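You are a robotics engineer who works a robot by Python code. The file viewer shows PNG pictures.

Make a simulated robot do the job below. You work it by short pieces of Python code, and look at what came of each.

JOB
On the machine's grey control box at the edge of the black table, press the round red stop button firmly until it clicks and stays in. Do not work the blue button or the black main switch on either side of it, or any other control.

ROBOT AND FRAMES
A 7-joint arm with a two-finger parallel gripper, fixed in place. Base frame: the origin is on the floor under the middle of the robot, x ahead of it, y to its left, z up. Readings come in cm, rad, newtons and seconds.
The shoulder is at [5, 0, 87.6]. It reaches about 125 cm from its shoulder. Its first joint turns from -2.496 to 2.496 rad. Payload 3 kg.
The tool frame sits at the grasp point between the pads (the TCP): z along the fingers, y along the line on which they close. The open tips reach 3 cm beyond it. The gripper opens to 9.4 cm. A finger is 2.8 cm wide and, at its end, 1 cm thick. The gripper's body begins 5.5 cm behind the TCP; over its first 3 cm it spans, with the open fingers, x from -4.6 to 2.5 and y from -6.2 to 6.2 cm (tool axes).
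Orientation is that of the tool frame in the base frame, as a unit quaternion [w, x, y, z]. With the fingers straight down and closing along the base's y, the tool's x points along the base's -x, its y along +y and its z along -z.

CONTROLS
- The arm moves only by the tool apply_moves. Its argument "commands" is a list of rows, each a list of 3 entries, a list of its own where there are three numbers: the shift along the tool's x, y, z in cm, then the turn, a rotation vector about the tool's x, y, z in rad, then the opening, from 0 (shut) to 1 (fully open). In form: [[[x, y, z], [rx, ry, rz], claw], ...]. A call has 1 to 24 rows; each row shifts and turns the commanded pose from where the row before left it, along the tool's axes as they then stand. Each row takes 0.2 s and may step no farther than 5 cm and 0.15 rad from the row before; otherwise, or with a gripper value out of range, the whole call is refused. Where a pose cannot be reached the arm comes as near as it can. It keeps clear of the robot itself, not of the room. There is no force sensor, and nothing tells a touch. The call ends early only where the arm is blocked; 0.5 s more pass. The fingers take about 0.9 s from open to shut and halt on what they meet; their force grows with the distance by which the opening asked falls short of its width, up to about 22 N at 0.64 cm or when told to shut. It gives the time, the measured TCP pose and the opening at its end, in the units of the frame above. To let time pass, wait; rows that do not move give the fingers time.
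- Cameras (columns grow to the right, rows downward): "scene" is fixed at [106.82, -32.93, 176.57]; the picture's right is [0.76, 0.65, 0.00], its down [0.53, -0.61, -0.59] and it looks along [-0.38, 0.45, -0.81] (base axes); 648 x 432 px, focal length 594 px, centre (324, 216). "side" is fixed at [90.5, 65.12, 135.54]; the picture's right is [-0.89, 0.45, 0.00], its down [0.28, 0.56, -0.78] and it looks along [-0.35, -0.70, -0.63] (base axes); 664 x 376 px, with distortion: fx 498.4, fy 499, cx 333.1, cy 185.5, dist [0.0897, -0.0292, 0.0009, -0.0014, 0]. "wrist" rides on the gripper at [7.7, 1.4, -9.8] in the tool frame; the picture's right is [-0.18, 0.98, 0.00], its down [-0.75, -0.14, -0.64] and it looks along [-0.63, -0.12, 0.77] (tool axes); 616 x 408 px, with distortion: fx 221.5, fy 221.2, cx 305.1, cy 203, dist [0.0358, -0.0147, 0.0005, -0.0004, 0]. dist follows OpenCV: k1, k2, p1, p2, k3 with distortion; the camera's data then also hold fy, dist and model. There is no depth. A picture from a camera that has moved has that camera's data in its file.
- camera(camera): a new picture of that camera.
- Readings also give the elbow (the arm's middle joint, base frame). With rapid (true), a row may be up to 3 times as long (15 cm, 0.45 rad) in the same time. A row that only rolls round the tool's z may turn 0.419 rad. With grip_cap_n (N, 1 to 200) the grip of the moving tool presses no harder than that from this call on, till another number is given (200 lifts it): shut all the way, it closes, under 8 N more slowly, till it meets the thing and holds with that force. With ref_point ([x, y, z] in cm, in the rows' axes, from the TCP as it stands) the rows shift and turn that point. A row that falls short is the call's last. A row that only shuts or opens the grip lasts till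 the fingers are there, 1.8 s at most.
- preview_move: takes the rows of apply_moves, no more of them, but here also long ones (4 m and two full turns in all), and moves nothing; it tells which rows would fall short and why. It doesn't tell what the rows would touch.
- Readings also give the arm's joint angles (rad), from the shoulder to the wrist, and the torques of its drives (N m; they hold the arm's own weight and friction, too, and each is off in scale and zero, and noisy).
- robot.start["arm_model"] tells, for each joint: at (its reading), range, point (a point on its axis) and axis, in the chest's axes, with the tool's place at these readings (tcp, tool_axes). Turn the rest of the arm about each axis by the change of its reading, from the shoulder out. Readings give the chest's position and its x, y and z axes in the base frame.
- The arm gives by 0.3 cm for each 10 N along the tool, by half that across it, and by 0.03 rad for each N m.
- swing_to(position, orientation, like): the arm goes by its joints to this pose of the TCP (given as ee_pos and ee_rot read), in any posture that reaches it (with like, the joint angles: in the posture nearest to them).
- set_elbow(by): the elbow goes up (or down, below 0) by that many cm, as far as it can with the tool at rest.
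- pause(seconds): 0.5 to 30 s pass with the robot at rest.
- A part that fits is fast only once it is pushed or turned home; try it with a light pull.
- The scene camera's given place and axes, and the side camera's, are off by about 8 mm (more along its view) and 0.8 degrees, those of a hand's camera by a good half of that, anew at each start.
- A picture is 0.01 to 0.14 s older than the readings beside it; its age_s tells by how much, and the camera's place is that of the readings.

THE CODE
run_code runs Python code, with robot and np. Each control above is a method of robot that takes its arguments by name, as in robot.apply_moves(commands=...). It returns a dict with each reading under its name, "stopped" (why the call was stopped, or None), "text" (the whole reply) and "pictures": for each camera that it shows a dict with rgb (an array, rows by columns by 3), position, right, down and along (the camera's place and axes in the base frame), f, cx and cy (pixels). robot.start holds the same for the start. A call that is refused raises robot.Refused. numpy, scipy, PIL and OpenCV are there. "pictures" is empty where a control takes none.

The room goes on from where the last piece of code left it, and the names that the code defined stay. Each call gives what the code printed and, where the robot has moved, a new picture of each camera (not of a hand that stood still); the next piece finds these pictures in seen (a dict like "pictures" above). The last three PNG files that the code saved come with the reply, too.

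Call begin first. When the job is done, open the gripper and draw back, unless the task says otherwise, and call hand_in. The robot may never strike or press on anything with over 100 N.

Request:
begin()

```text
The code runs in /workdir/runs/start0.
time_s: 0.0
ee_pos: [58.94, 30.93, 102.99]
ee_rot: [0.0, 0.0, 1.0, 0.0]
finger_gap: 9.39
joint angles: [-0.436, 0.176, -0.075, 0.347, 0.138, 0.407, 0.464]
joint torques: [-1.23, -16.84, 2.33, -5.45, 0.01, 0.4, 0.07]
elbow: [38.35, 20.54, 140.9]
chest position: [0.02, -0.02, 96.08]
chest axes: [[1.0, 0.0004, -0.0001], [-0.0004, 1.0, -0.0001], [0.0001, 0.0001, 1.0]]
at 0 s; pictures: scene, wrist, side
```

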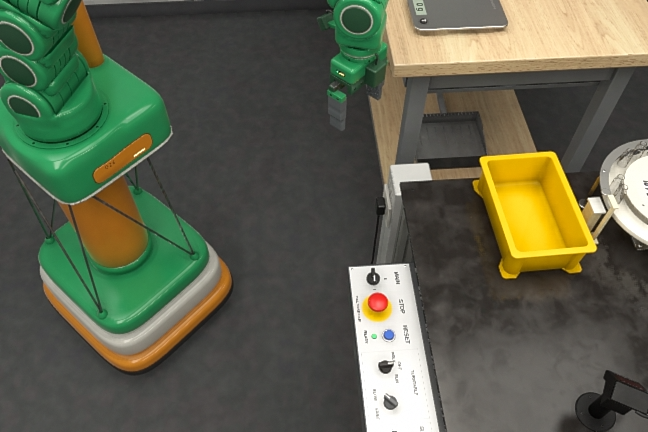

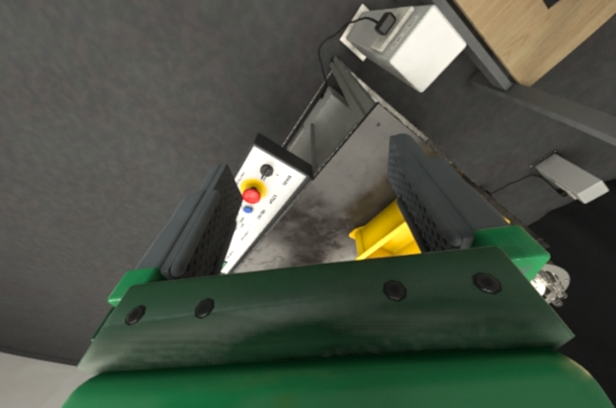

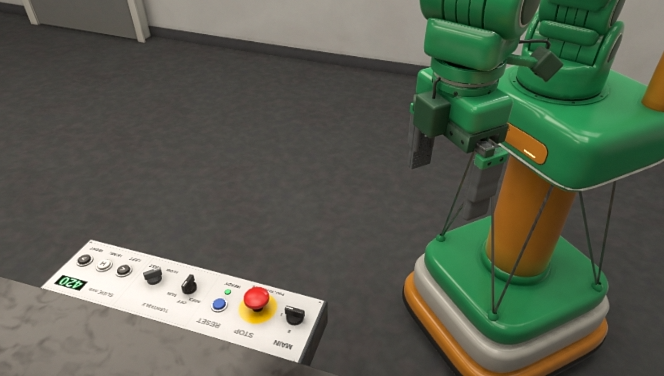

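```python
import cv2
from PIL import Image
S=robot.start
print(S.keys())
for k,p in S['pictures'].items():
    print(k,{a:(b if a!='rgb' else b.shape) for a,b in p.items()})
print(S['arm_model'])
def crop(p,box,s,name):
    im=Image.fromarray(p['rgb']).crop(box); im=im.resize((im.width*s,im.height*s),Image.BICUBIC); im.save(name)
P=S['pictures']
crop(P['scene'],(330,250,450,430),6,'a.png')
crop(P['side'],(160,250,340,376),6,'b.png')
crop(P['wrist'],(200,120,330,280),6,'c.png')
```

```text
dict_keys(['stopped', 'text', 'time_s', 'ee_pos', 'ee_rot', 'finger_gap', 'joint angles', 'joint torques', 'elbow', 'chest position', 'chest axes', 'pictures', 'arm_model'])
scene {'position': array([106.82, -32.93, 176.57]), 'right': array([0.7584, 0.6518, 0.    ]), 'down': array([ 0.5269, -0.6131, -0.5886]), 'along': array([-0.3837,  0.4464, -0.8084]), 'f': 593.5, 'cx': 324.0, 'cy': 216.0, 'age_s': 0.126, 'rgb': (432, 648, 3)}
wrist {'position': array([ 51.53,  32.4 , 112.76]), 'right': array([1.838e-01, 9.830e-01, 5.000e-04]), 'down': array([ 0.7538, -0.1412,  0.6418]), 'along': array([ 0.6309, -0.1176, -0.7669]), 'f': 221.5, 'cx': 305.1, 'cy': 203.0, 'fy': 221.2, 'dist': array([ 0.0358, -0.0147,  0.0005, -0.0004,  0.    ]), 'model': 'radial', 'age_s': 0.028, 'rgb': (408, 616, 3)}
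side {'position': array([ 90.5 ,  65.12, 135.54]), 'right': array([-0.894 ,  0.4481,  0.    ]), 'down': array([ 0.2806,  0.5598, -0.7797]), 'along': array([-0.3493, -0.697 , -0.6262]), 'f': 498.4, 'cx': 333.1, 'cy': 185.5, 'fy': 499.0, 'dist': array([ 0.0897, -0.0292,  0.0009, -0.0014,  0.    ]), 'model': 'radial', 'age_s': 0.082, 'rgb': (376, 664, 3)}
{'at': [-0.43563, 0.17663, -0.07557, 0.34697, 0.13858, 0.40719, 0.46426], 'range': [[-2.46091, 2.46091], [-0.41888, 0.64577], [-0.62832, 0.62832], [-0.29671, 0.64577], [-2.86234, 2.86234], [-0.68068, 0.68068], [-3.00197, 3.00197]], 'point': [[4.99, -0.01, -8.48], [8.86, 1.79, 15.76], [16.08, 5.84, 29.86], [38.12, 20.46, 44.68], [44.99, 23.9, 41.89], [59.02, 30.94, 26.4], [59.02, 30.94, 20.4]], 'axis': [[0.0001, 0.0001, -1.0], [-1.2661, 2.7198, 0.0001], [1.5648, 0.7285, -1.0103], [-1.9444, 3.4568, -0.5192], [0.8401, 0.4213, -0.3416], [-1.3446, 2.6818, 0.0003], [0.0003, 0.0003, -1.0]], 'slides': [False, False, False, False, False, False, False], 'tcp': [59.02, 30.94, 6.9], 'tool_axes': [[-1.0, -0.0004, -0.0003], [-0.0004, 1.0, 0.0003], [0.0003, 0.0003, -1.0]]}
at 0 s; pictures: a.png, b.png, c.png
```

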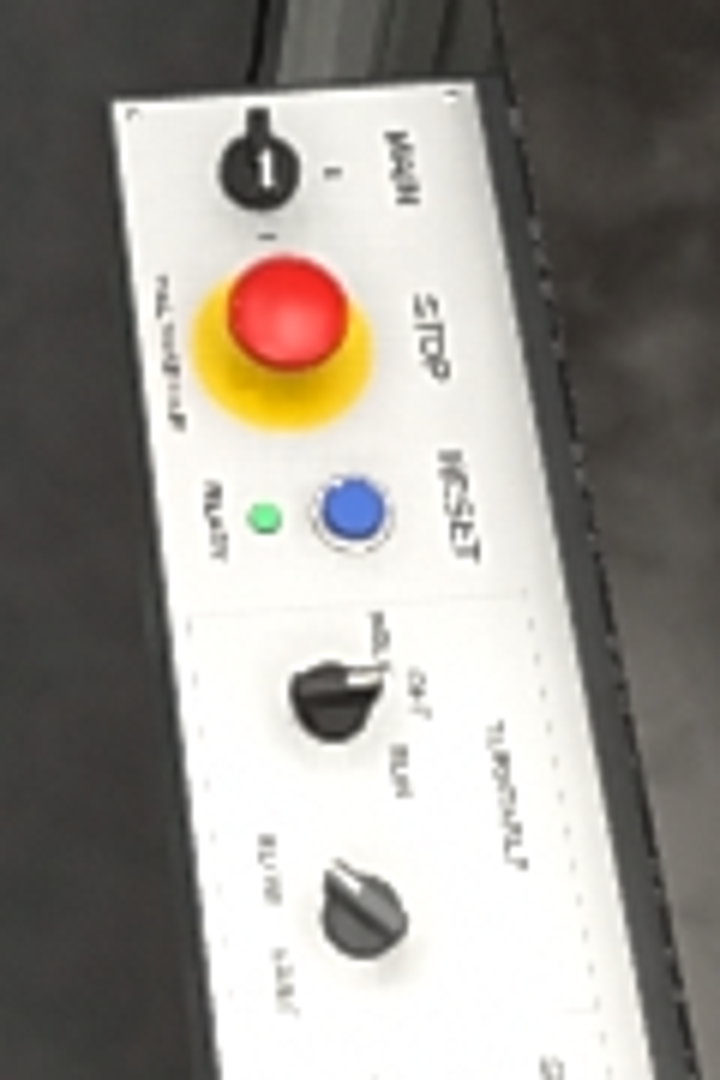

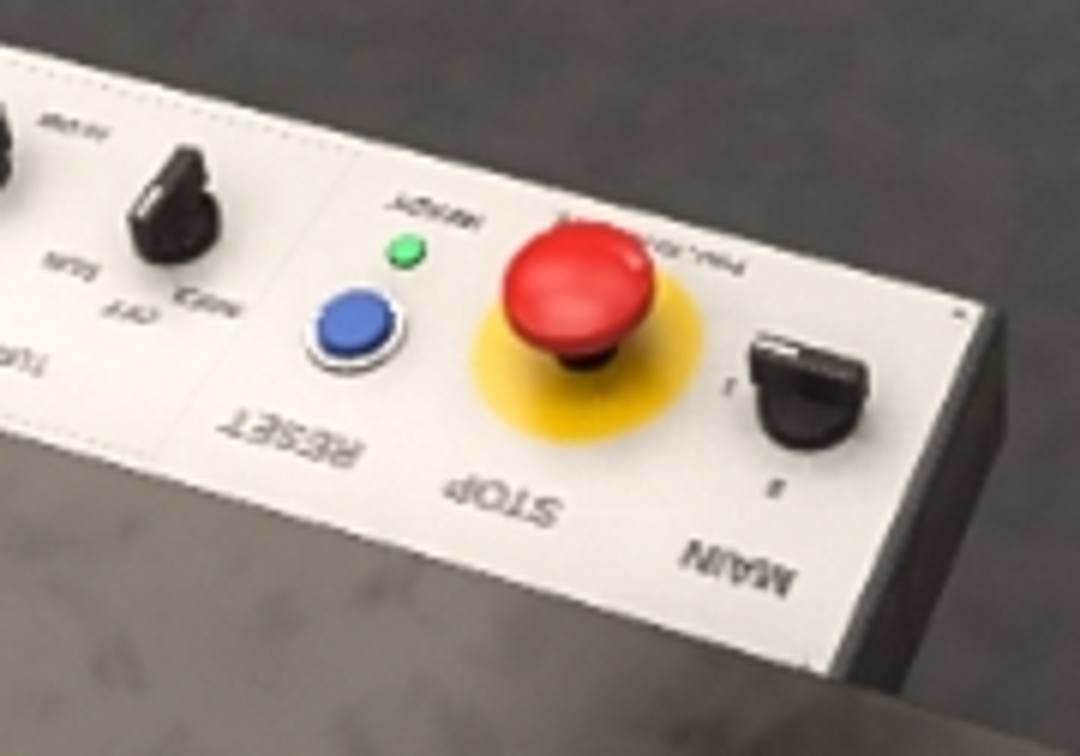

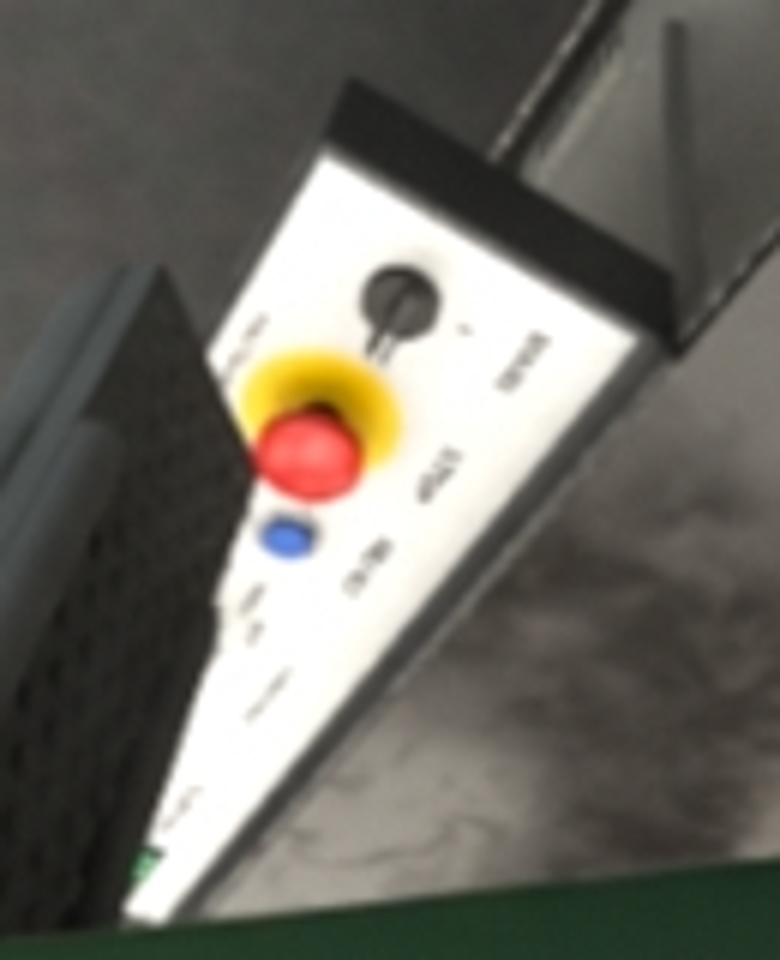

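```python
def ray(p,uv):
    K=np.array([[p['f'],0,p['cx']],[0,p.get('fy',p['f']),p['cy']],[0,0,1]])
    d=np.array(p.get('dist',np.zeros(5)),float)
    x=cv2.undistortPoints(np.array([[uv]],float),K,d)[0,0]
    v=x[0]*p['right']+x[1]*p['down']+p['along']
    return np.array(p['position']),v/np.linalg.norm(v)
def proj(p,X):
    K=np.array([[p['f'],0,p['cx']],[0,p.get('fy',p['f']),p['cy']],[0,0,1]])
    d=np.array(p.get('dist',np.zeros(5)),float)
    R=np.array([p['right'],p['down'],p['along']])
    Y=(np.atleast_2d(X)-p['position'])@R.T
    return cv2.projectPoints(Y.astype(float),np.zeros(3),np.zeros(3),K,d)[0][:,0]
def tri(rs):
    A=np.zeros((3,3));b=np.zeros(3)
    for o,v in rs:
        M=np.eye(3)-np.outer(v,v);A+=M;b+=M@o
    X=np.linalg.solve(A,b)
    return X,[round(float(np.linalg.norm(np.cross(X-o,v))),2) for o,v in rs]
sc=lambda x,y:(330+x/6-.5,250+y/6-.5)
sd=lambda x,y:(160+x/6-.5,250+y/6-.5)
wr=lambda x,y:(200+x/6-.5,120+y/6-.5)
F={'red':((288,313),(579,288),(308,456)),'yellow':((282,346),(588,350),(320,410)),'blue':((353,507),(356,322),(287,537)),
'green':((265,518),(406,250),None),'c1':((112,101),(985,305),(326,152)),'c2':((473,83),(828,675),(640,337)),'main':((259,175),(810,405),(400,300)),
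'STOP':((430,337),(503,503),(440,476)),'RESET':((458,507),(290,442),(368,567)),'MAIN':((402,168),(737,568),(523,362))}
for k,(a,b,c) in F.items():
    rs=[ray(P['scene'],sc(*a)),ray(P['side'],sd(*b))]
    X2=tri(rs)
    if c: rs.append(ray(P['wrist'],wr(*c)))
    X,e=tri(rs);print(k,X.round(2),e,X2[0].round(2),X2[1])
```

```text
red [79.12 15.14 73.59] [0.12, 0.35, 0.29] [79.   15.25 73.27] [0.14, 0.14]
yellow [79.03 15.18 71.  ] [0.12, 0.24, 0.23] [78.98 15.3  70.82] [0.11, 0.11]
blue [84.36 11.96 71.61] [0.16, 0.38, 0.28] [84.24 12.03 71.27] [0.19, 0.19]
green [82.3  10.04 70.94] [0.15, 0.15] [82.3  10.04 70.94] [0.15, 0.15]
c1 [68.96 18.78 71.06] [0.04, 0.07, 0.08] [68.96 18.83 71.02] [0.03, 0.03]
c2 [77.64 27.47 71.62] [0.49, 0.55, 0.3] [77.6  27.28 71.57] [0.49, 0.49]
main [74.61 19.69 71.35] [0.07, 0.23, 0.19] [74.52 19.77 71.15] [0.1, 0.1]
STOP [82.63 18.74 71.22] [0.18, 0.34, 0.29] [82.46 18.75 70.83] [0.14, 0.14]
RESET [86.86 14.44 71.16] [0.17, 0.4, 0.33] [86.71 14.46 70.71] [0.17, 0.17]
MAIN [78.08 23.24 71.21] [0.13, 0.22, 0.16] [77.97 23.24 71.  ] [0.13, 0.13]
at 0 s; pictures: none, as the robot has not moved
```

```python
from scipy.spatial.transform import Rotation as Rot
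def RM(q): return Rot.from_quat([q[1],q[2],q[3],q[0]]).as_matrix()
cmd={'p':np.array(S['ee_pos'],float),'R':RM(S['ee_rot'])}
def rows_to(p,claw,step=3.0):
    d=cmd['R'].T@(np.array(p,float)-cmd['p'])
    n=max(1,int(np.ceil(np.linalg.norm(d)/step)))
    return [[(d/n).tolist(),[0,0,0],claw] for _ in range(n)]
def go(p,claw=0,step=3.0):
    r=robot.apply_moves(commands=rows_to(p,claw,step))
    cmd['p']=np.array(p,float)
    print(r['text']);return r
print(robot.preview_move(commands=rows_to([79.1,15.2,88],0,50)+[[[0,0,14],[0,0,0],0]])['text'])
```

```text
every row is in reach
at 0 s; pictures: scene, wrist, side
```

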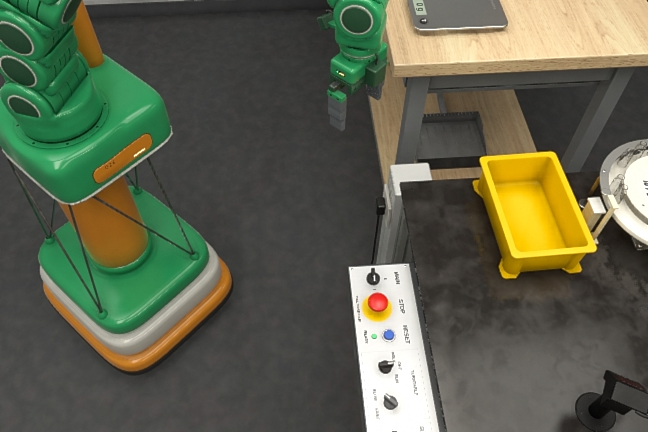

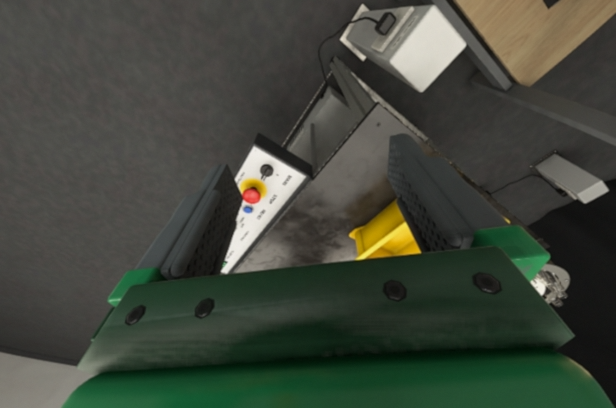

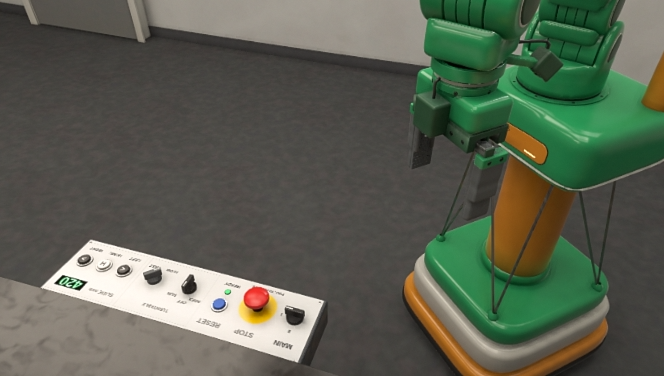

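```python
r=go([79.1,15.2,88],0,2.5)
H1=r['pictures']
```

```text
time_s: 2.9
ee_pos: [79.24, 15.4, 87.96]
ee_rot: [0.0, 0.0, 1.0, 0.0]
finger_gap: 0.0
joint angles: [-0.22, 0.335, 0.014, 0.23, -0.016, 0.405, 0.202]
joint torques: [-1.24, -22.39, 0.55, -6.2, -0.02, 0.37, 0.08]
elbow: [56.59, 10.53, 126.07]
joints allow a turn about the tool's z of: [2.793, -3.142]
chest position: [0.02, -0.03, 96.08]
chest axes: [[1.0, 0.0004, -0.0001], [-0.0004, 1.0, 0.0], [0.0001, 0.0, 1.0]]
at 3 s; pictures: scene, wrist, side
```

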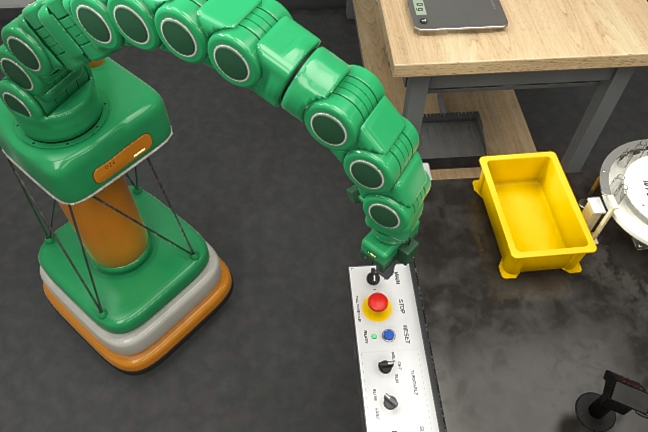

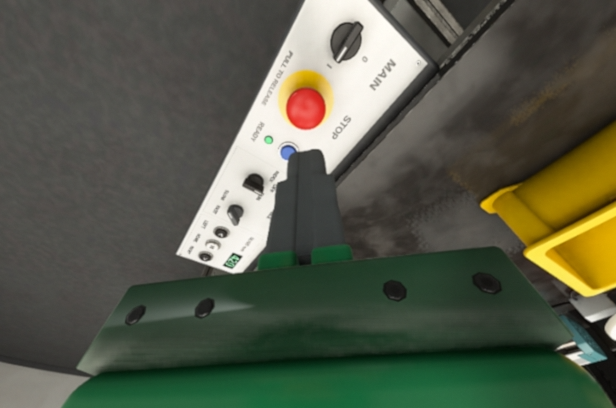

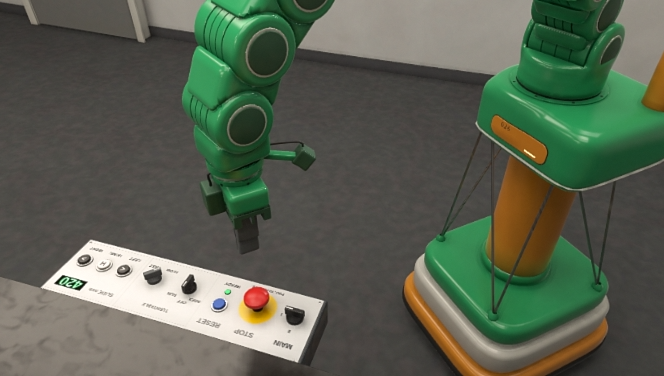

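```python
def redc(p,box=None):
    im=p['rgb'].astype(int)
    m=((im[...,0]>110)&(im[...,0]>1.55*im[...,1])&(im[...,0]>1.5*im[...,2])&(im[...,1]<im[...,2]+22)).astype(np.uint8)
    if box is not None:
        mm=np.zeros_like(m);mm[box[1]:box[3],box[0]:box[2]]=1;m*=mm
    n,l,st,c=cv2.connectedComponentsWithStats(m)
    i=1+np.argmax(st[1:,4])
    cs,_=cv2.findContours((l==i).astype(np.uint8),cv2.RETR_EXTERNAL,cv2.CHAIN_APPROX_NONE)
    e=cv2.fitEllipse(cv2.convexHull(cs[0]))
    return e
E={}
for nm,p in [('w0',P['wrist']),('w1',H1['wrist']),('sc',H1['scene']),('sd',H1['side'])]:
    e=redc(p);E[nm]=(p,e);print(nm,e)
print(tri([ray(p,e[0]) for p,e in E.values()]))
print(tri([ray(E[k][0],E[k][1][0]) for k in ('w0','w1')]))
tip=np.array(r['ee_pos'])+[0,0,-3]
def mark(p,pts,box,s,name):
    im=np.array(Image.fromarray(p['rgb']).crop(box).resize(((box[2]-box[0])*s,(box[3]-box[1])*s),Image.BICUBIC))
    if len(pts):
        for u in proj(p,np.array(pts)):
            cv2.circle(im,(int((u[0]+.5-box[0])*s),int((u[1]+.5-box[1])*s)),3,(0,255,255),-1)
    Image.fromarray(im).save(name)
def tipc(r):
    t=np.array(r['ee_pos'])+[0,0,-3]
    return [t+[a,b,0] for a in(-1.4,1.4) for b in(-1,1)]+[t]
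mark(H1['scene'],tipc(r),(340,230,440,340),8,'a.png')
mark(H1['side'],tipc(r),(200,190,320,330),7,'b.png')
mark(H1['wrist'],tipc(r),(230,20,400,220),5,'c.png')
```

```text
Traceback (most recent call last):
  File "code5", line 13, in <module>
    for nm,p in [('w0',P['wrist']),('w1',H1['wrist']),('sc',H1['scene']),('sd',H1['side'])]:
                                         ~~^^^^^^^^^
KeyError: 'wrist'
at 3 s; pictures: none, as the robot has not moved
```

```python
print(H1.keys(), seen.keys())
H1=dict(seen)
E={}
for nm,p in [('w0',P['wrist']),('w1',H1['wrist']),('sc',H1['scene']),('sd',H1['side'])]:
    e=redc(p);E[nm]=(p,e);print(nm,e)
print(tri([ray(p,e[0]) for p,e in E.values()]))
print(tri([ray(E[k][0],E[k][1][0]) for k in ('w0','w1')]))
def mark(p,pts,box,s,name):
    im=np.array(Image.fromarray(p['rgb']).crop(box).resize(((box[2]-box[0])*s,(box[3]-box[1])*s),Image.BICUBIC))
    if len(pts):
        for u in proj(p,np.array(pts)):
            cv2.circle(im,(int((u[0]+.5-box[0])*s),int((u[1]+.5-box[1])*s)),3,(0,255,255),-1)
    Image.fromarray(im).save(name)
def tipc(r):
    t=np.array(r['ee_pos'])+[0,0,-3]
    return [t+[a,b,0] for a in(-1.4,1.4) for b in(-1,1)]+[t]
mark(H1['scene'],tipc(r),(340,230,440,340),8,'a.png')
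mark(H1['side'],tipc(r),(200,190,320,330),7,'b.png')
mark(H1['wrist'],tipc(r),(230,20,400,220),5,'c.png')
```

```text
dict_keys([]) dict_keys(['scene', 'wrist', 'side'])
w0 ((250.44021606445312, 196.1595458984375), (14.171323776245117, 18.172470092773438), 95.9059829711914)
w1 ((305.4678955078125, 108.64954376220703), (35.87784194946289, 41.08256912231445), 2.0105955600738525)
sc ((377.565185546875, 300.9326171875), (17.483848571777344, 18.04826545715332), 3.170884132385254)
sd ((256.0355529785156, 296.9873962402344), (21.55580711364746, 24.53089141845703), 72.39742279052734)
(array([79.02528974, 15.21175454, 73.77214756]), [0.43, 0.25, 0.17, 0.28])
(array([78.39386377, 15.42152958, 75.1640633 ]), [0.01, 0.01])
at 3 s; pictures: a.png, b.png, c.png
```

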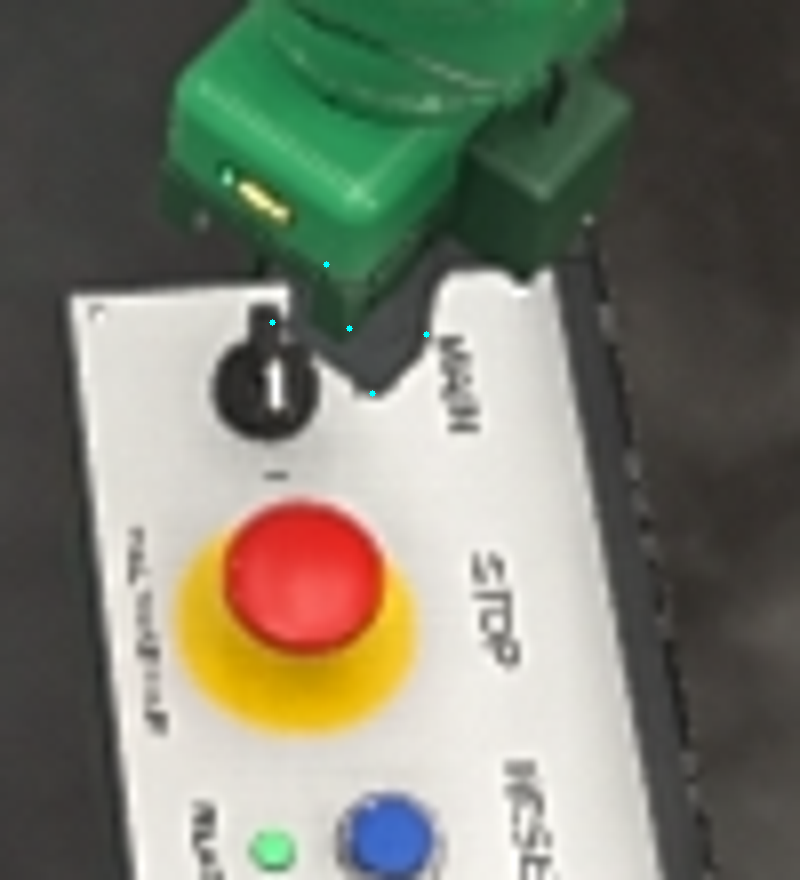

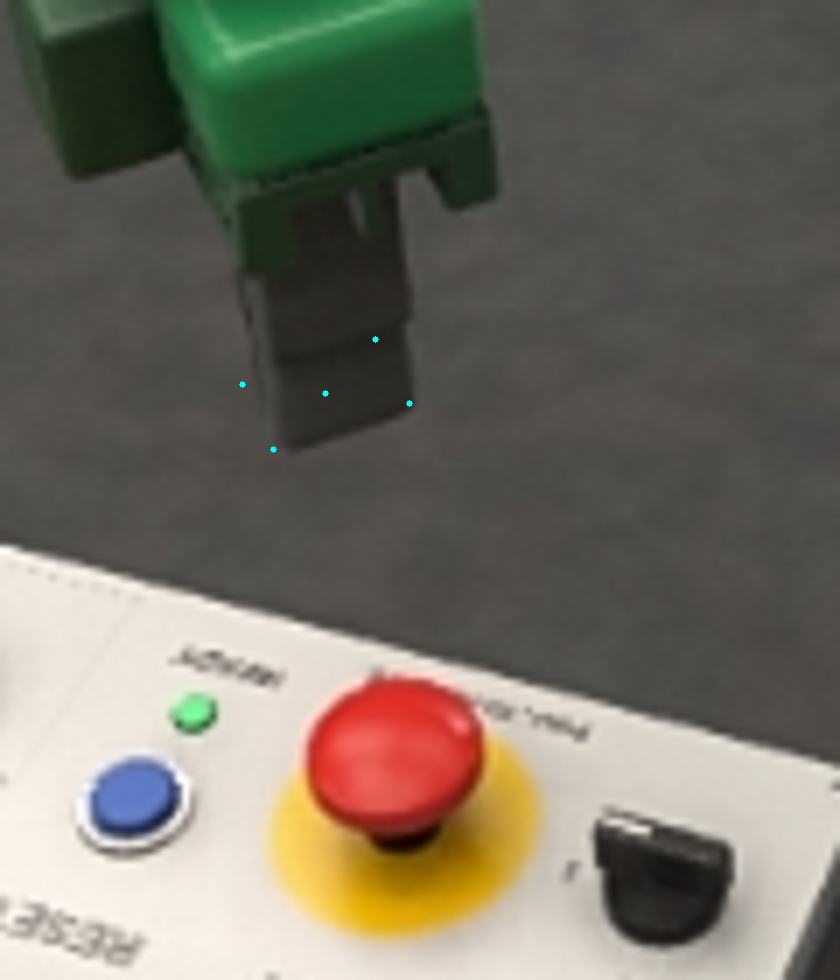

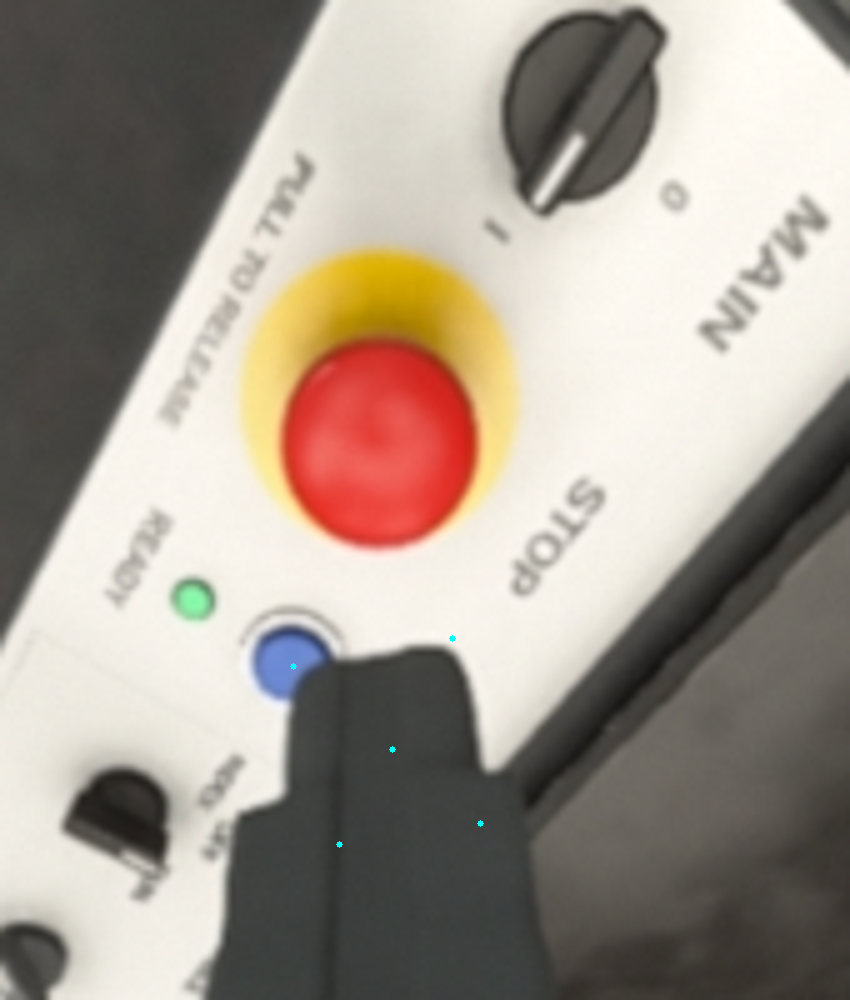

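```python
r=go([78.9,15.05,79],0,1.5)
def look(r):
    W=robot.camera(camera='wrist')['pictures']['wrist']
    D=robot.camera(camera='side')['pictures']['side']
    C=robot.camera(camera='scene')['pictures']['scene']
    mark(C,[],(340,250,430,350),8,'a.png')
    mark(D,[],(200,240,320,340),8,'b.png')
    mark(W,[],(200,40,420,240),4,'c.png')
    return W,D,C
L2=look(r)
print(redc(L2[0]))
```

```text
time_s: 4.8
ee_pos: [79.12, 15.12, 79.06]
ee_rot: [0.001, 0.0, 1.0, 0.0]
finger_gap: 0.0
joint angles: [-0.216, 0.368, 0.012, 0.248, -0.014, 0.347, 0.201]
joint torques: [-1.04, -22.89, 0.92, -5.31, 0.01, 0.29, 0.01]
elbow: [58.13, 11.05, 120.32]
joints allow a turn about the tool's z of: [2.793, -3.142]
chest position: [0.02, -0.03, 96.08]
chest axes: [[1.0, 0.0004, -0.0001], [-0.0004, 1.0, 0.0], [0.0001, 0.0, 1.0]]
((307.4122619628906, 151.2252655029297), (54.25282669067383, 55.5001220703125), 62.357059478759766)
at 5 s; pictures: scene, wrist, side, a.png, b.png, c.png
```

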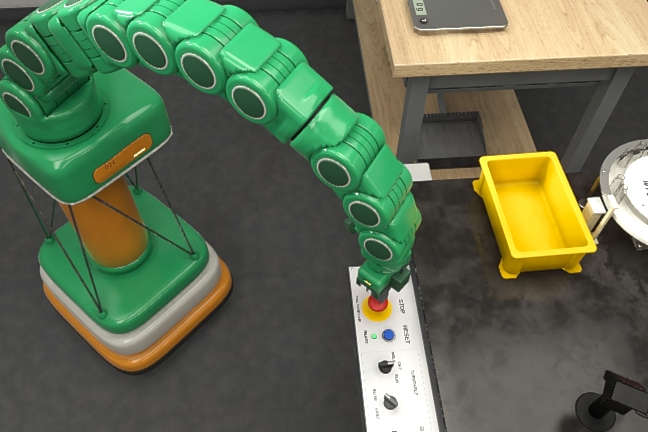

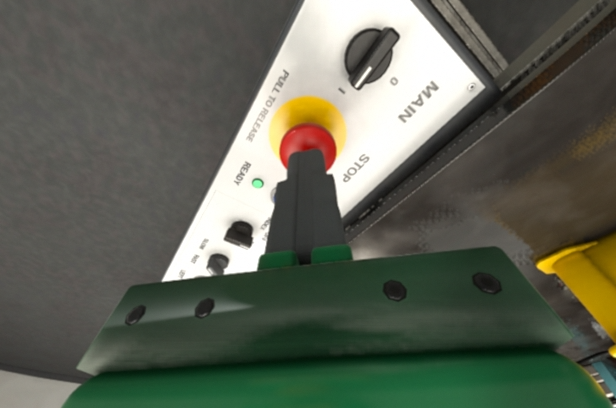

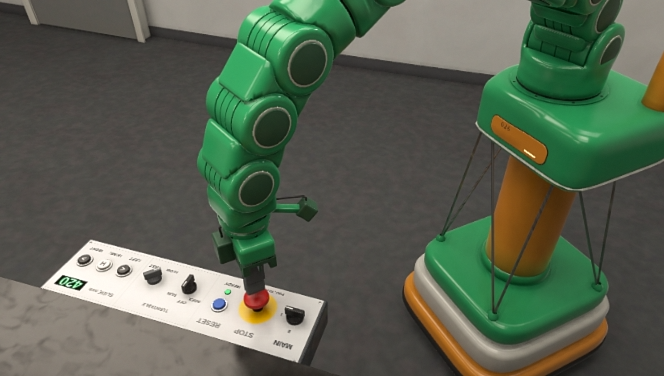

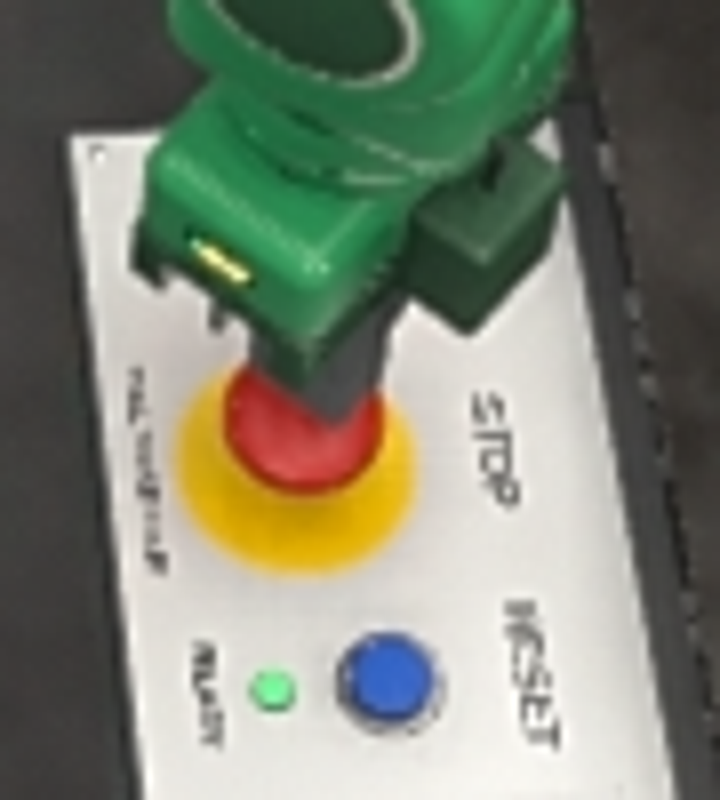

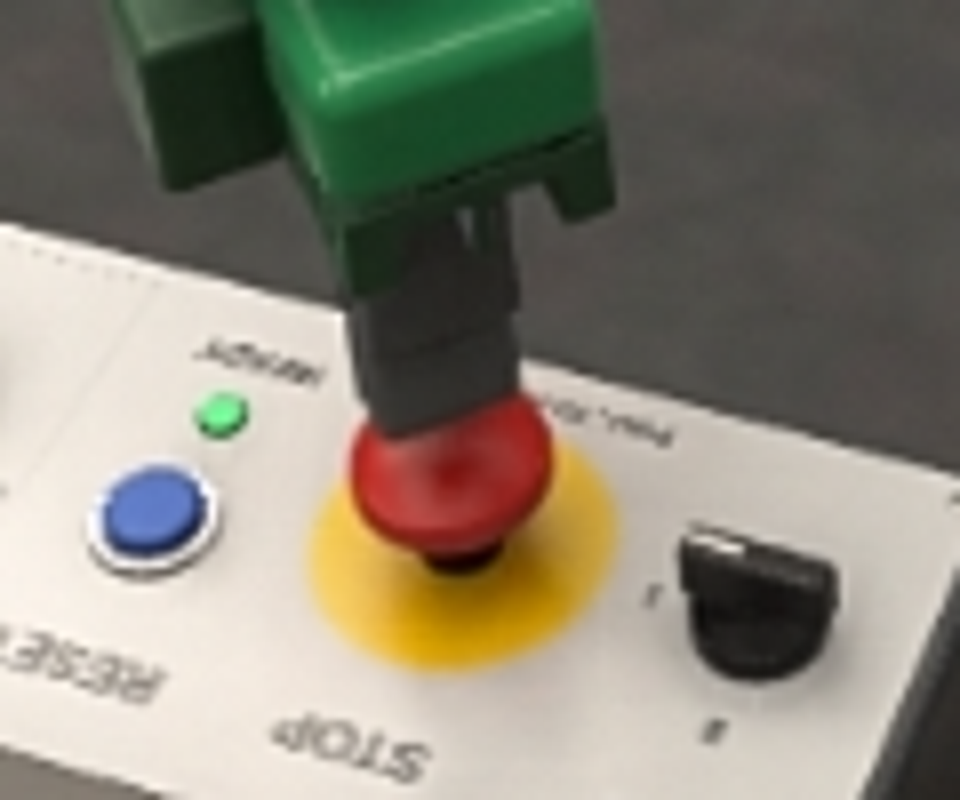

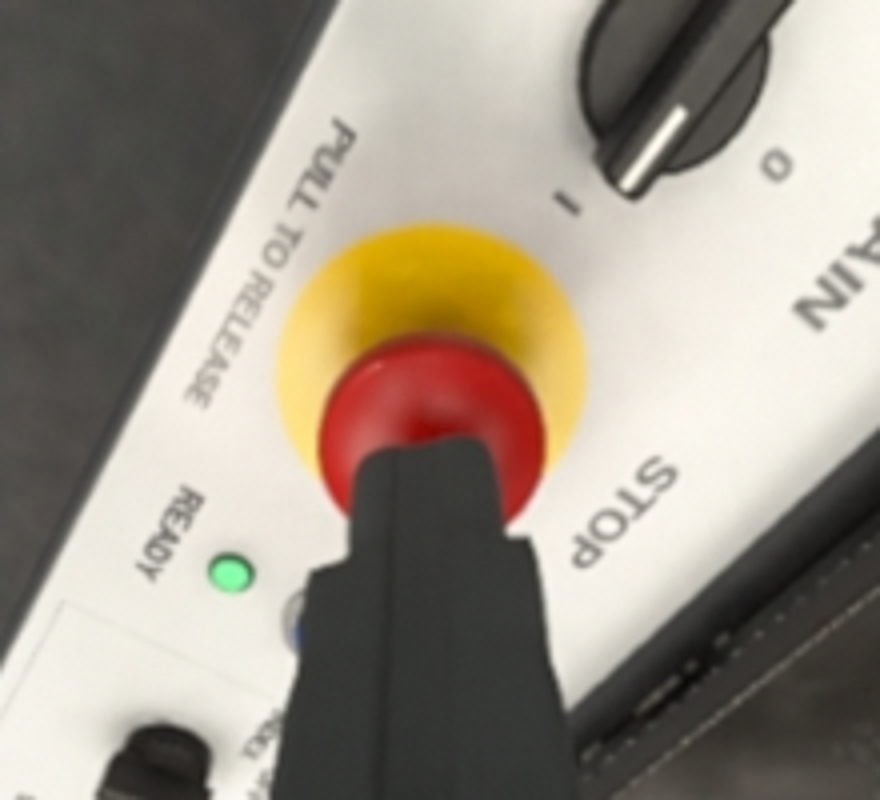

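```python
def stepz(z):
    r=robot.apply_moves(commands=rows_to([cmd['p'][0],cmd['p'][1],z],0,0.5))
    cmd['p'][2]=z
    D=robot.camera(camera='side')['pictures']['side']
    g=D['rgb'][289:295,225:231].astype(float).mean((0,1)).round()
    print(z,r['ee_pos'],'lag',round(r['ee_pos'][2]-z,2),r['joint torques'],r['stopped'],'lamp',g)
    return r
for z in [78.2,77.8,77.4,77.0,76.6,76.2]:
    r=stepz(z)
    if r['stopped'] or r['ee_pos'][2]-z>0.9: break
L3=look(r)
```

```text
78.2 [79.07, 15.13, 78.03] lag -0.17 [-0.84, -22.6, 0.71, -4.93, 0.02, 0.32, 0.02] None lamp [131. 197. 141.]
77.8 [78.95, 15.18, 77.71] lag -0.09 [-1.03, -22.6, 0.7, -5.55, 0.03, 0.11, -0.02] None lamp [132. 198. 142.]
77.4 [78.96, 15.12, 77.49] lag 0.09 [-1.01, -10.4, 0.6, 1.66, 0.13, -0.18, -0.01] None lamp [130. 196. 141.]
77.0 [79.1, 15.1, 76.89] lag -0.11 [-0.95, -20.97, 0.77, -4.4, -0.03, 0.21, 0.06] None lamp [117. 119. 105.]
76.6 [79.1, 15.1, 76.89] lag 0.29 [-0.89, 1.78, 0.52, 6.21, 0.05, -1.41, 0.04] None lamp [117. 119. 105.]
76.2 [79.1, 15.11, 76.89] lag 0.69 [-1.02, 20.87, 0.47, 15.74, 0.08, -2.41, 0.04] None lamp [117. 119. 105.]
at 8 s; pictures: scene, wrist, side, a.png, b.png, c.png
```

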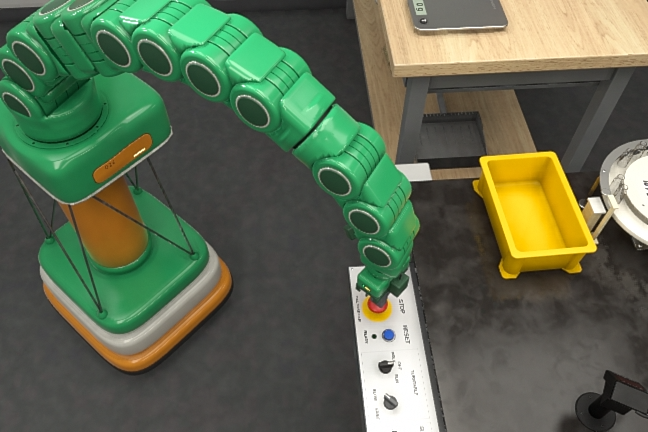

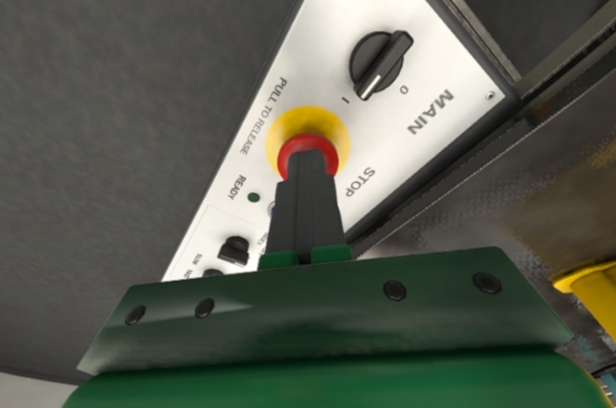

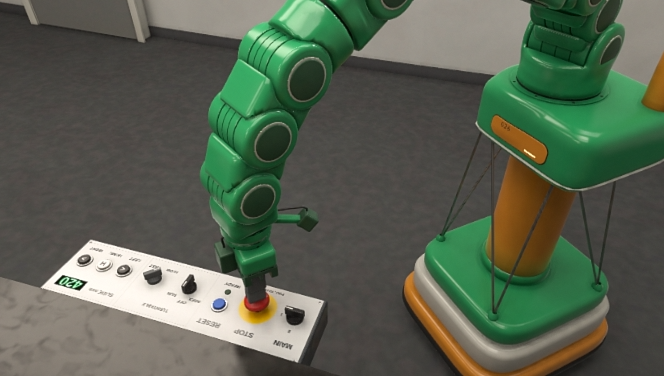

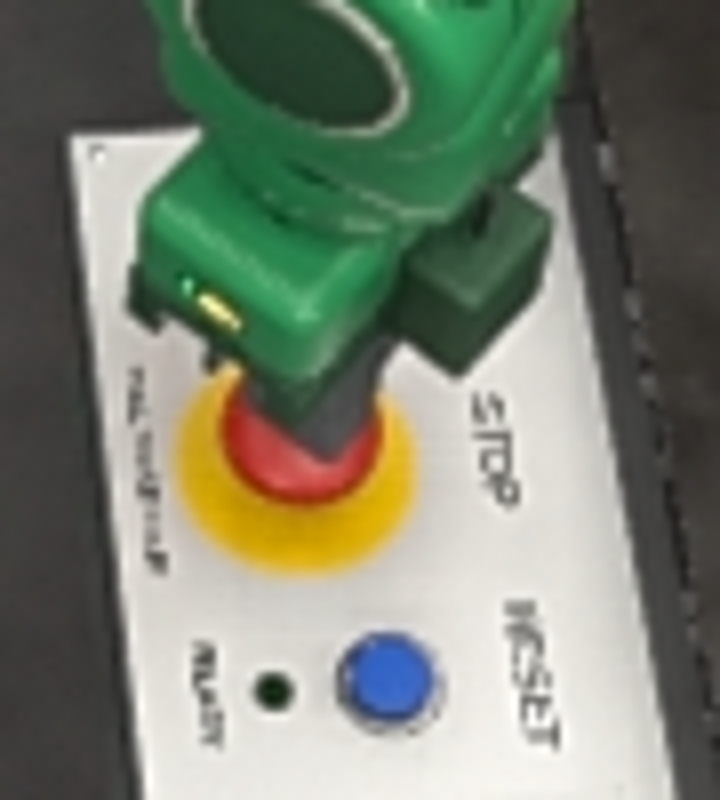

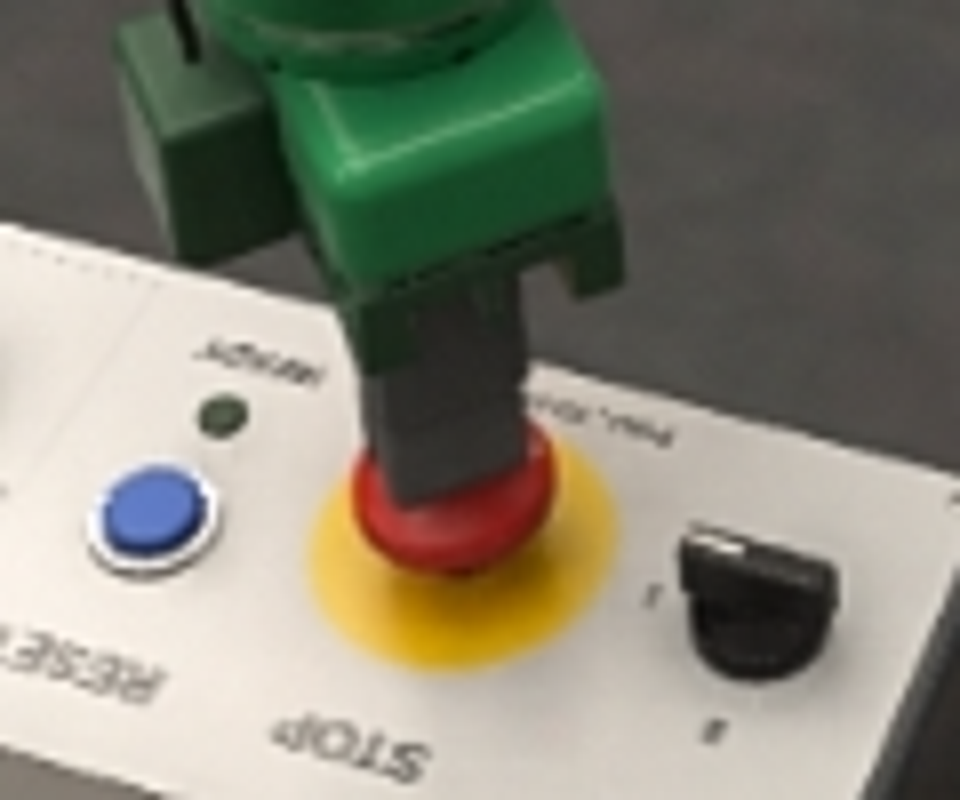

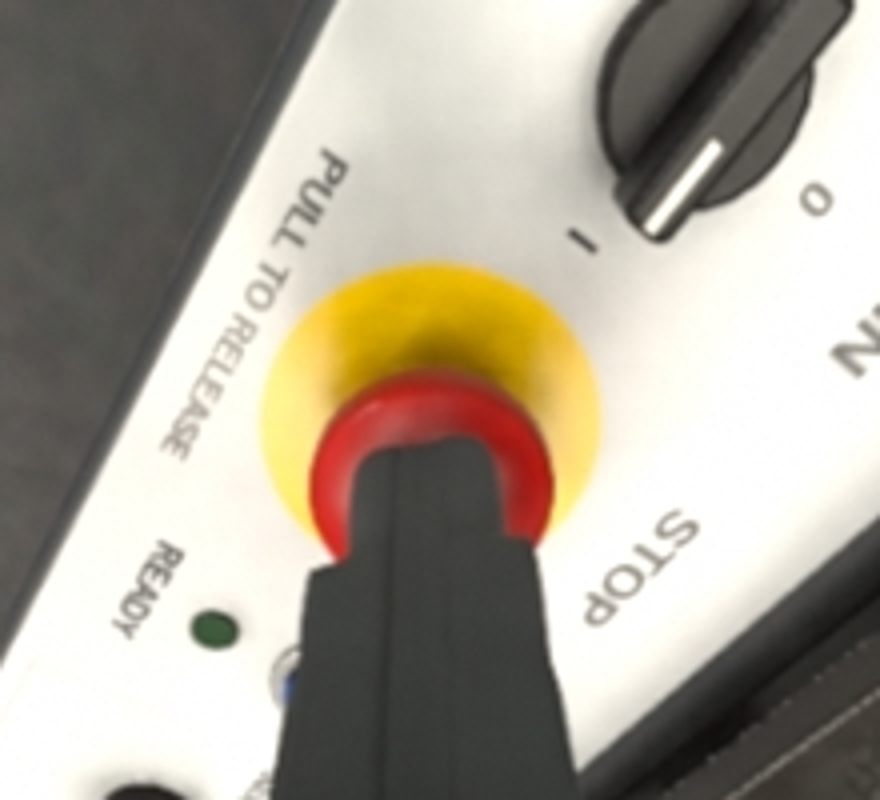

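```python
r=go([78.9,15.05,79],0,1.0)
r=go([79.1,15.2,88],0,2.5)
r=robot.apply_moves(commands=[[[0,0,-2],[0,0,0],1]]*4); cmd['p'][2]+=8
r=robot.pause(seconds=3); print(r['text'])
W,D,C=[robot.camera(camera=c)['pictures'][c] for c in('wrist','side','scene')]
print('side before/after',redc(P['side']),redc(D))
print('scene before/after',redc(P['scene']),redc(C))
def pair(a,b,box,s,name):
    ims=[np.array(Image.fromarray(p['rgb']).crop(box).resize(((box[2]-box[0])*s,(box[3]-box[1])*s),Image.BICUBIC)) for p in(a,b)]
    Image.fromarray(np.vstack(ims) if ims[0].shape[1]>ims[0].shape[0] else np.hstack(ims)).save(name)
pair(P['side'],D,(50,235,330,345),4,'a.png')
pair(P['scene'],C,(340,255,440,420),5,'b.png')
```

```text
time_s: 9.1
ee_pos: [78.95, 15.11, 78.83]
ee_rot: [0.001, 0.0, 1.0, 0.0]
finger_gap: 0.0
joint angles: [-0.215, 0.368, 0.01, 0.25, -0.012, 0.346, 0.202]
joint torques: [-1.21, -23.18, 0.72, -4.02, -0.01, 0.1, 0.05]
elbow: [58.35, 11.02, 119.7]
joints allow a turn about the tool's z of: [2.793, -3.142]
chest position: [0.02, -0.03, 96.08]
chest axes: [[1.0, 0.0004, -0.0001], [-0.0004, 1.0, 0.0], [0.0001, 0.0, 1.0]]
time_s: 10.4
ee_pos: [79.23, 15.2, 87.93]
ee_rot: [0.002, 0.0, 1.0, 0.0]
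finger_gap: 0.0
joint angles: [-0.213, 0.335, 0.009, 0.232, -0.01, 0.401, 0.202]
joint torques: [-1.47, -23.11, 0.73, -3.5, 0.06, -0.07, 0.08]
elbow: [56.27, 10.62, 125.66]
joints allow a turn about the tool's z of: [2.793, -3.142]
chest position: [0.02, -0.03, 96.08]
chest axes: [[1.0, 0.0004, -0.0001], [-0.0004, 1.0, -0.0001], [0.0001, 0.0001, 1.0]]
time_s: 14.5
ee_pos: [79.25, 15.42, 95.93]
ee_rot: [0.0, 0.0, 1.0, -0.002]
finger_gap: 9.4
joint angles: [-0.211, 0.314, 0.003, 0.202, -0.009, 0.464, 0.208]
joint torques: [-1.24, -21.68, 0.6, -5.58, 0.03, 0.17, 0.07]
elbow: [54.89, 10.51, 130.06]
chest position: [0.02, -0.03, 96.08]
chest axes: [[1.0, 0.0004, -0.0001], [-0.0004, 1.0, 0.0], [0.0001, 0.0, 1.0]]
side before/after ((256.0589599609375, 297.0035400390625), (21.698213577270508, 24.499502182006836), 71.94635009765625) ((256.33734130859375, 299.39532470703125), (21.168617248535156, 24.846019744873047), 72.6856918334961)
scene before/after ((377.70098876953125, 300.910400390625), (17.12176513671875, 18.127742767333984), 0.7546985745429993) ((377.26910400390625, 302.5247802734375), (16.62548828125, 17.788650512695312), 177.3487548828125)
at 15 s; pictures: scene, wrist, side, a.png, b.png
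```

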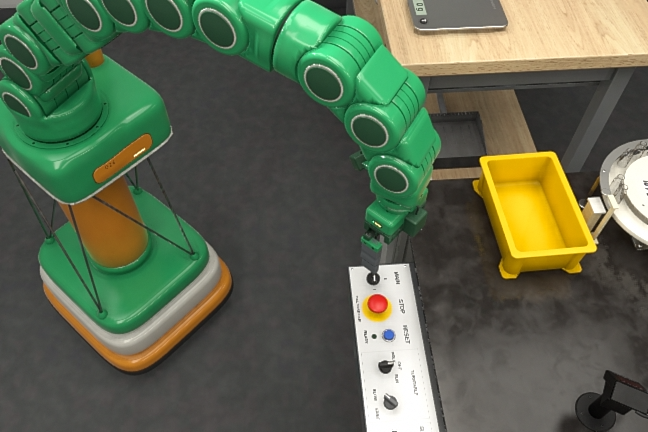

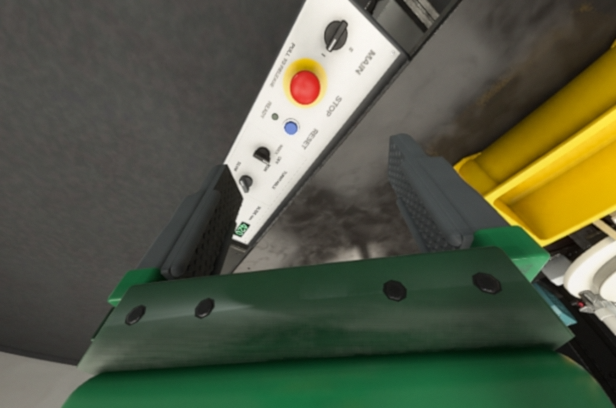

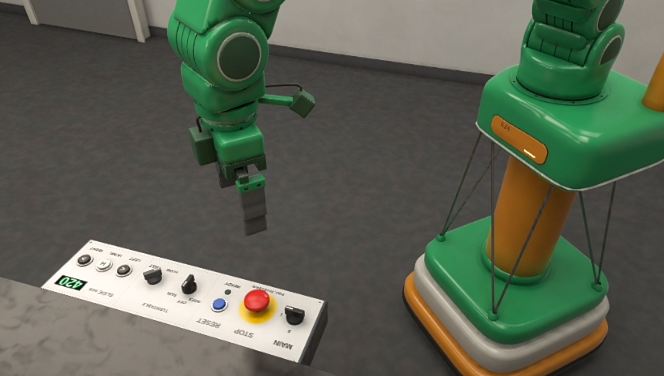

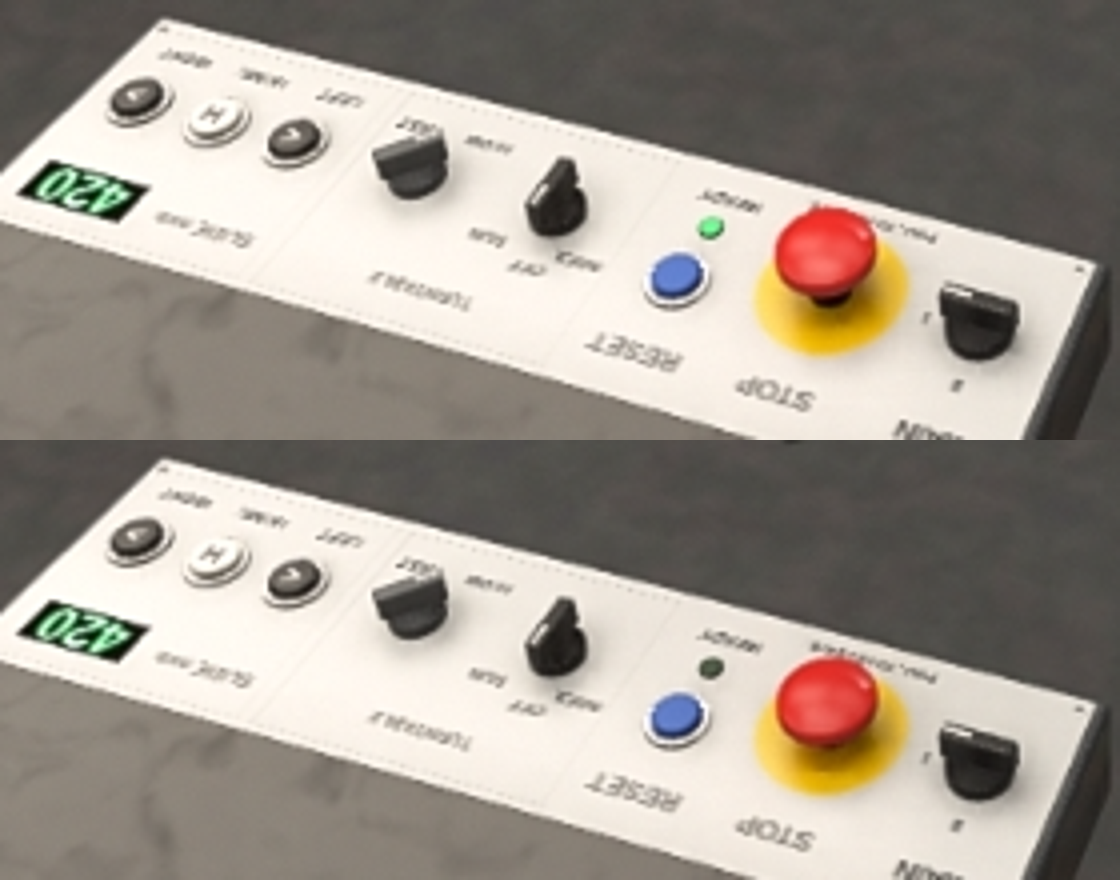

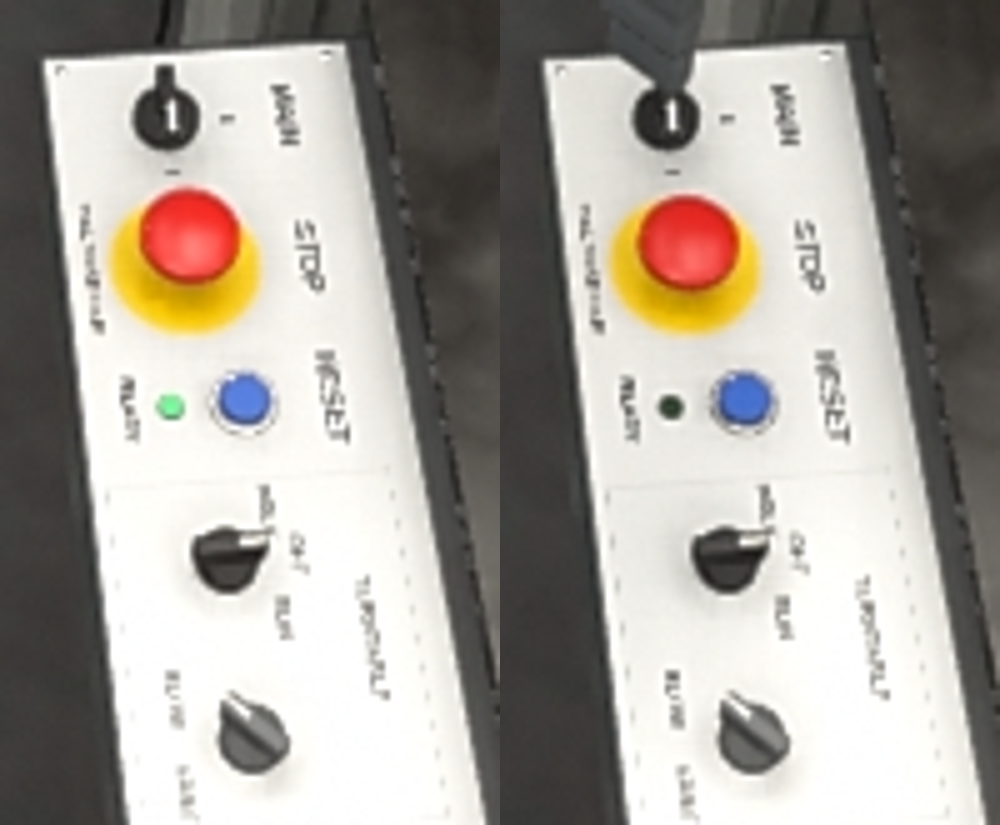

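Request:
hand_in()

```text
Handed in.
```

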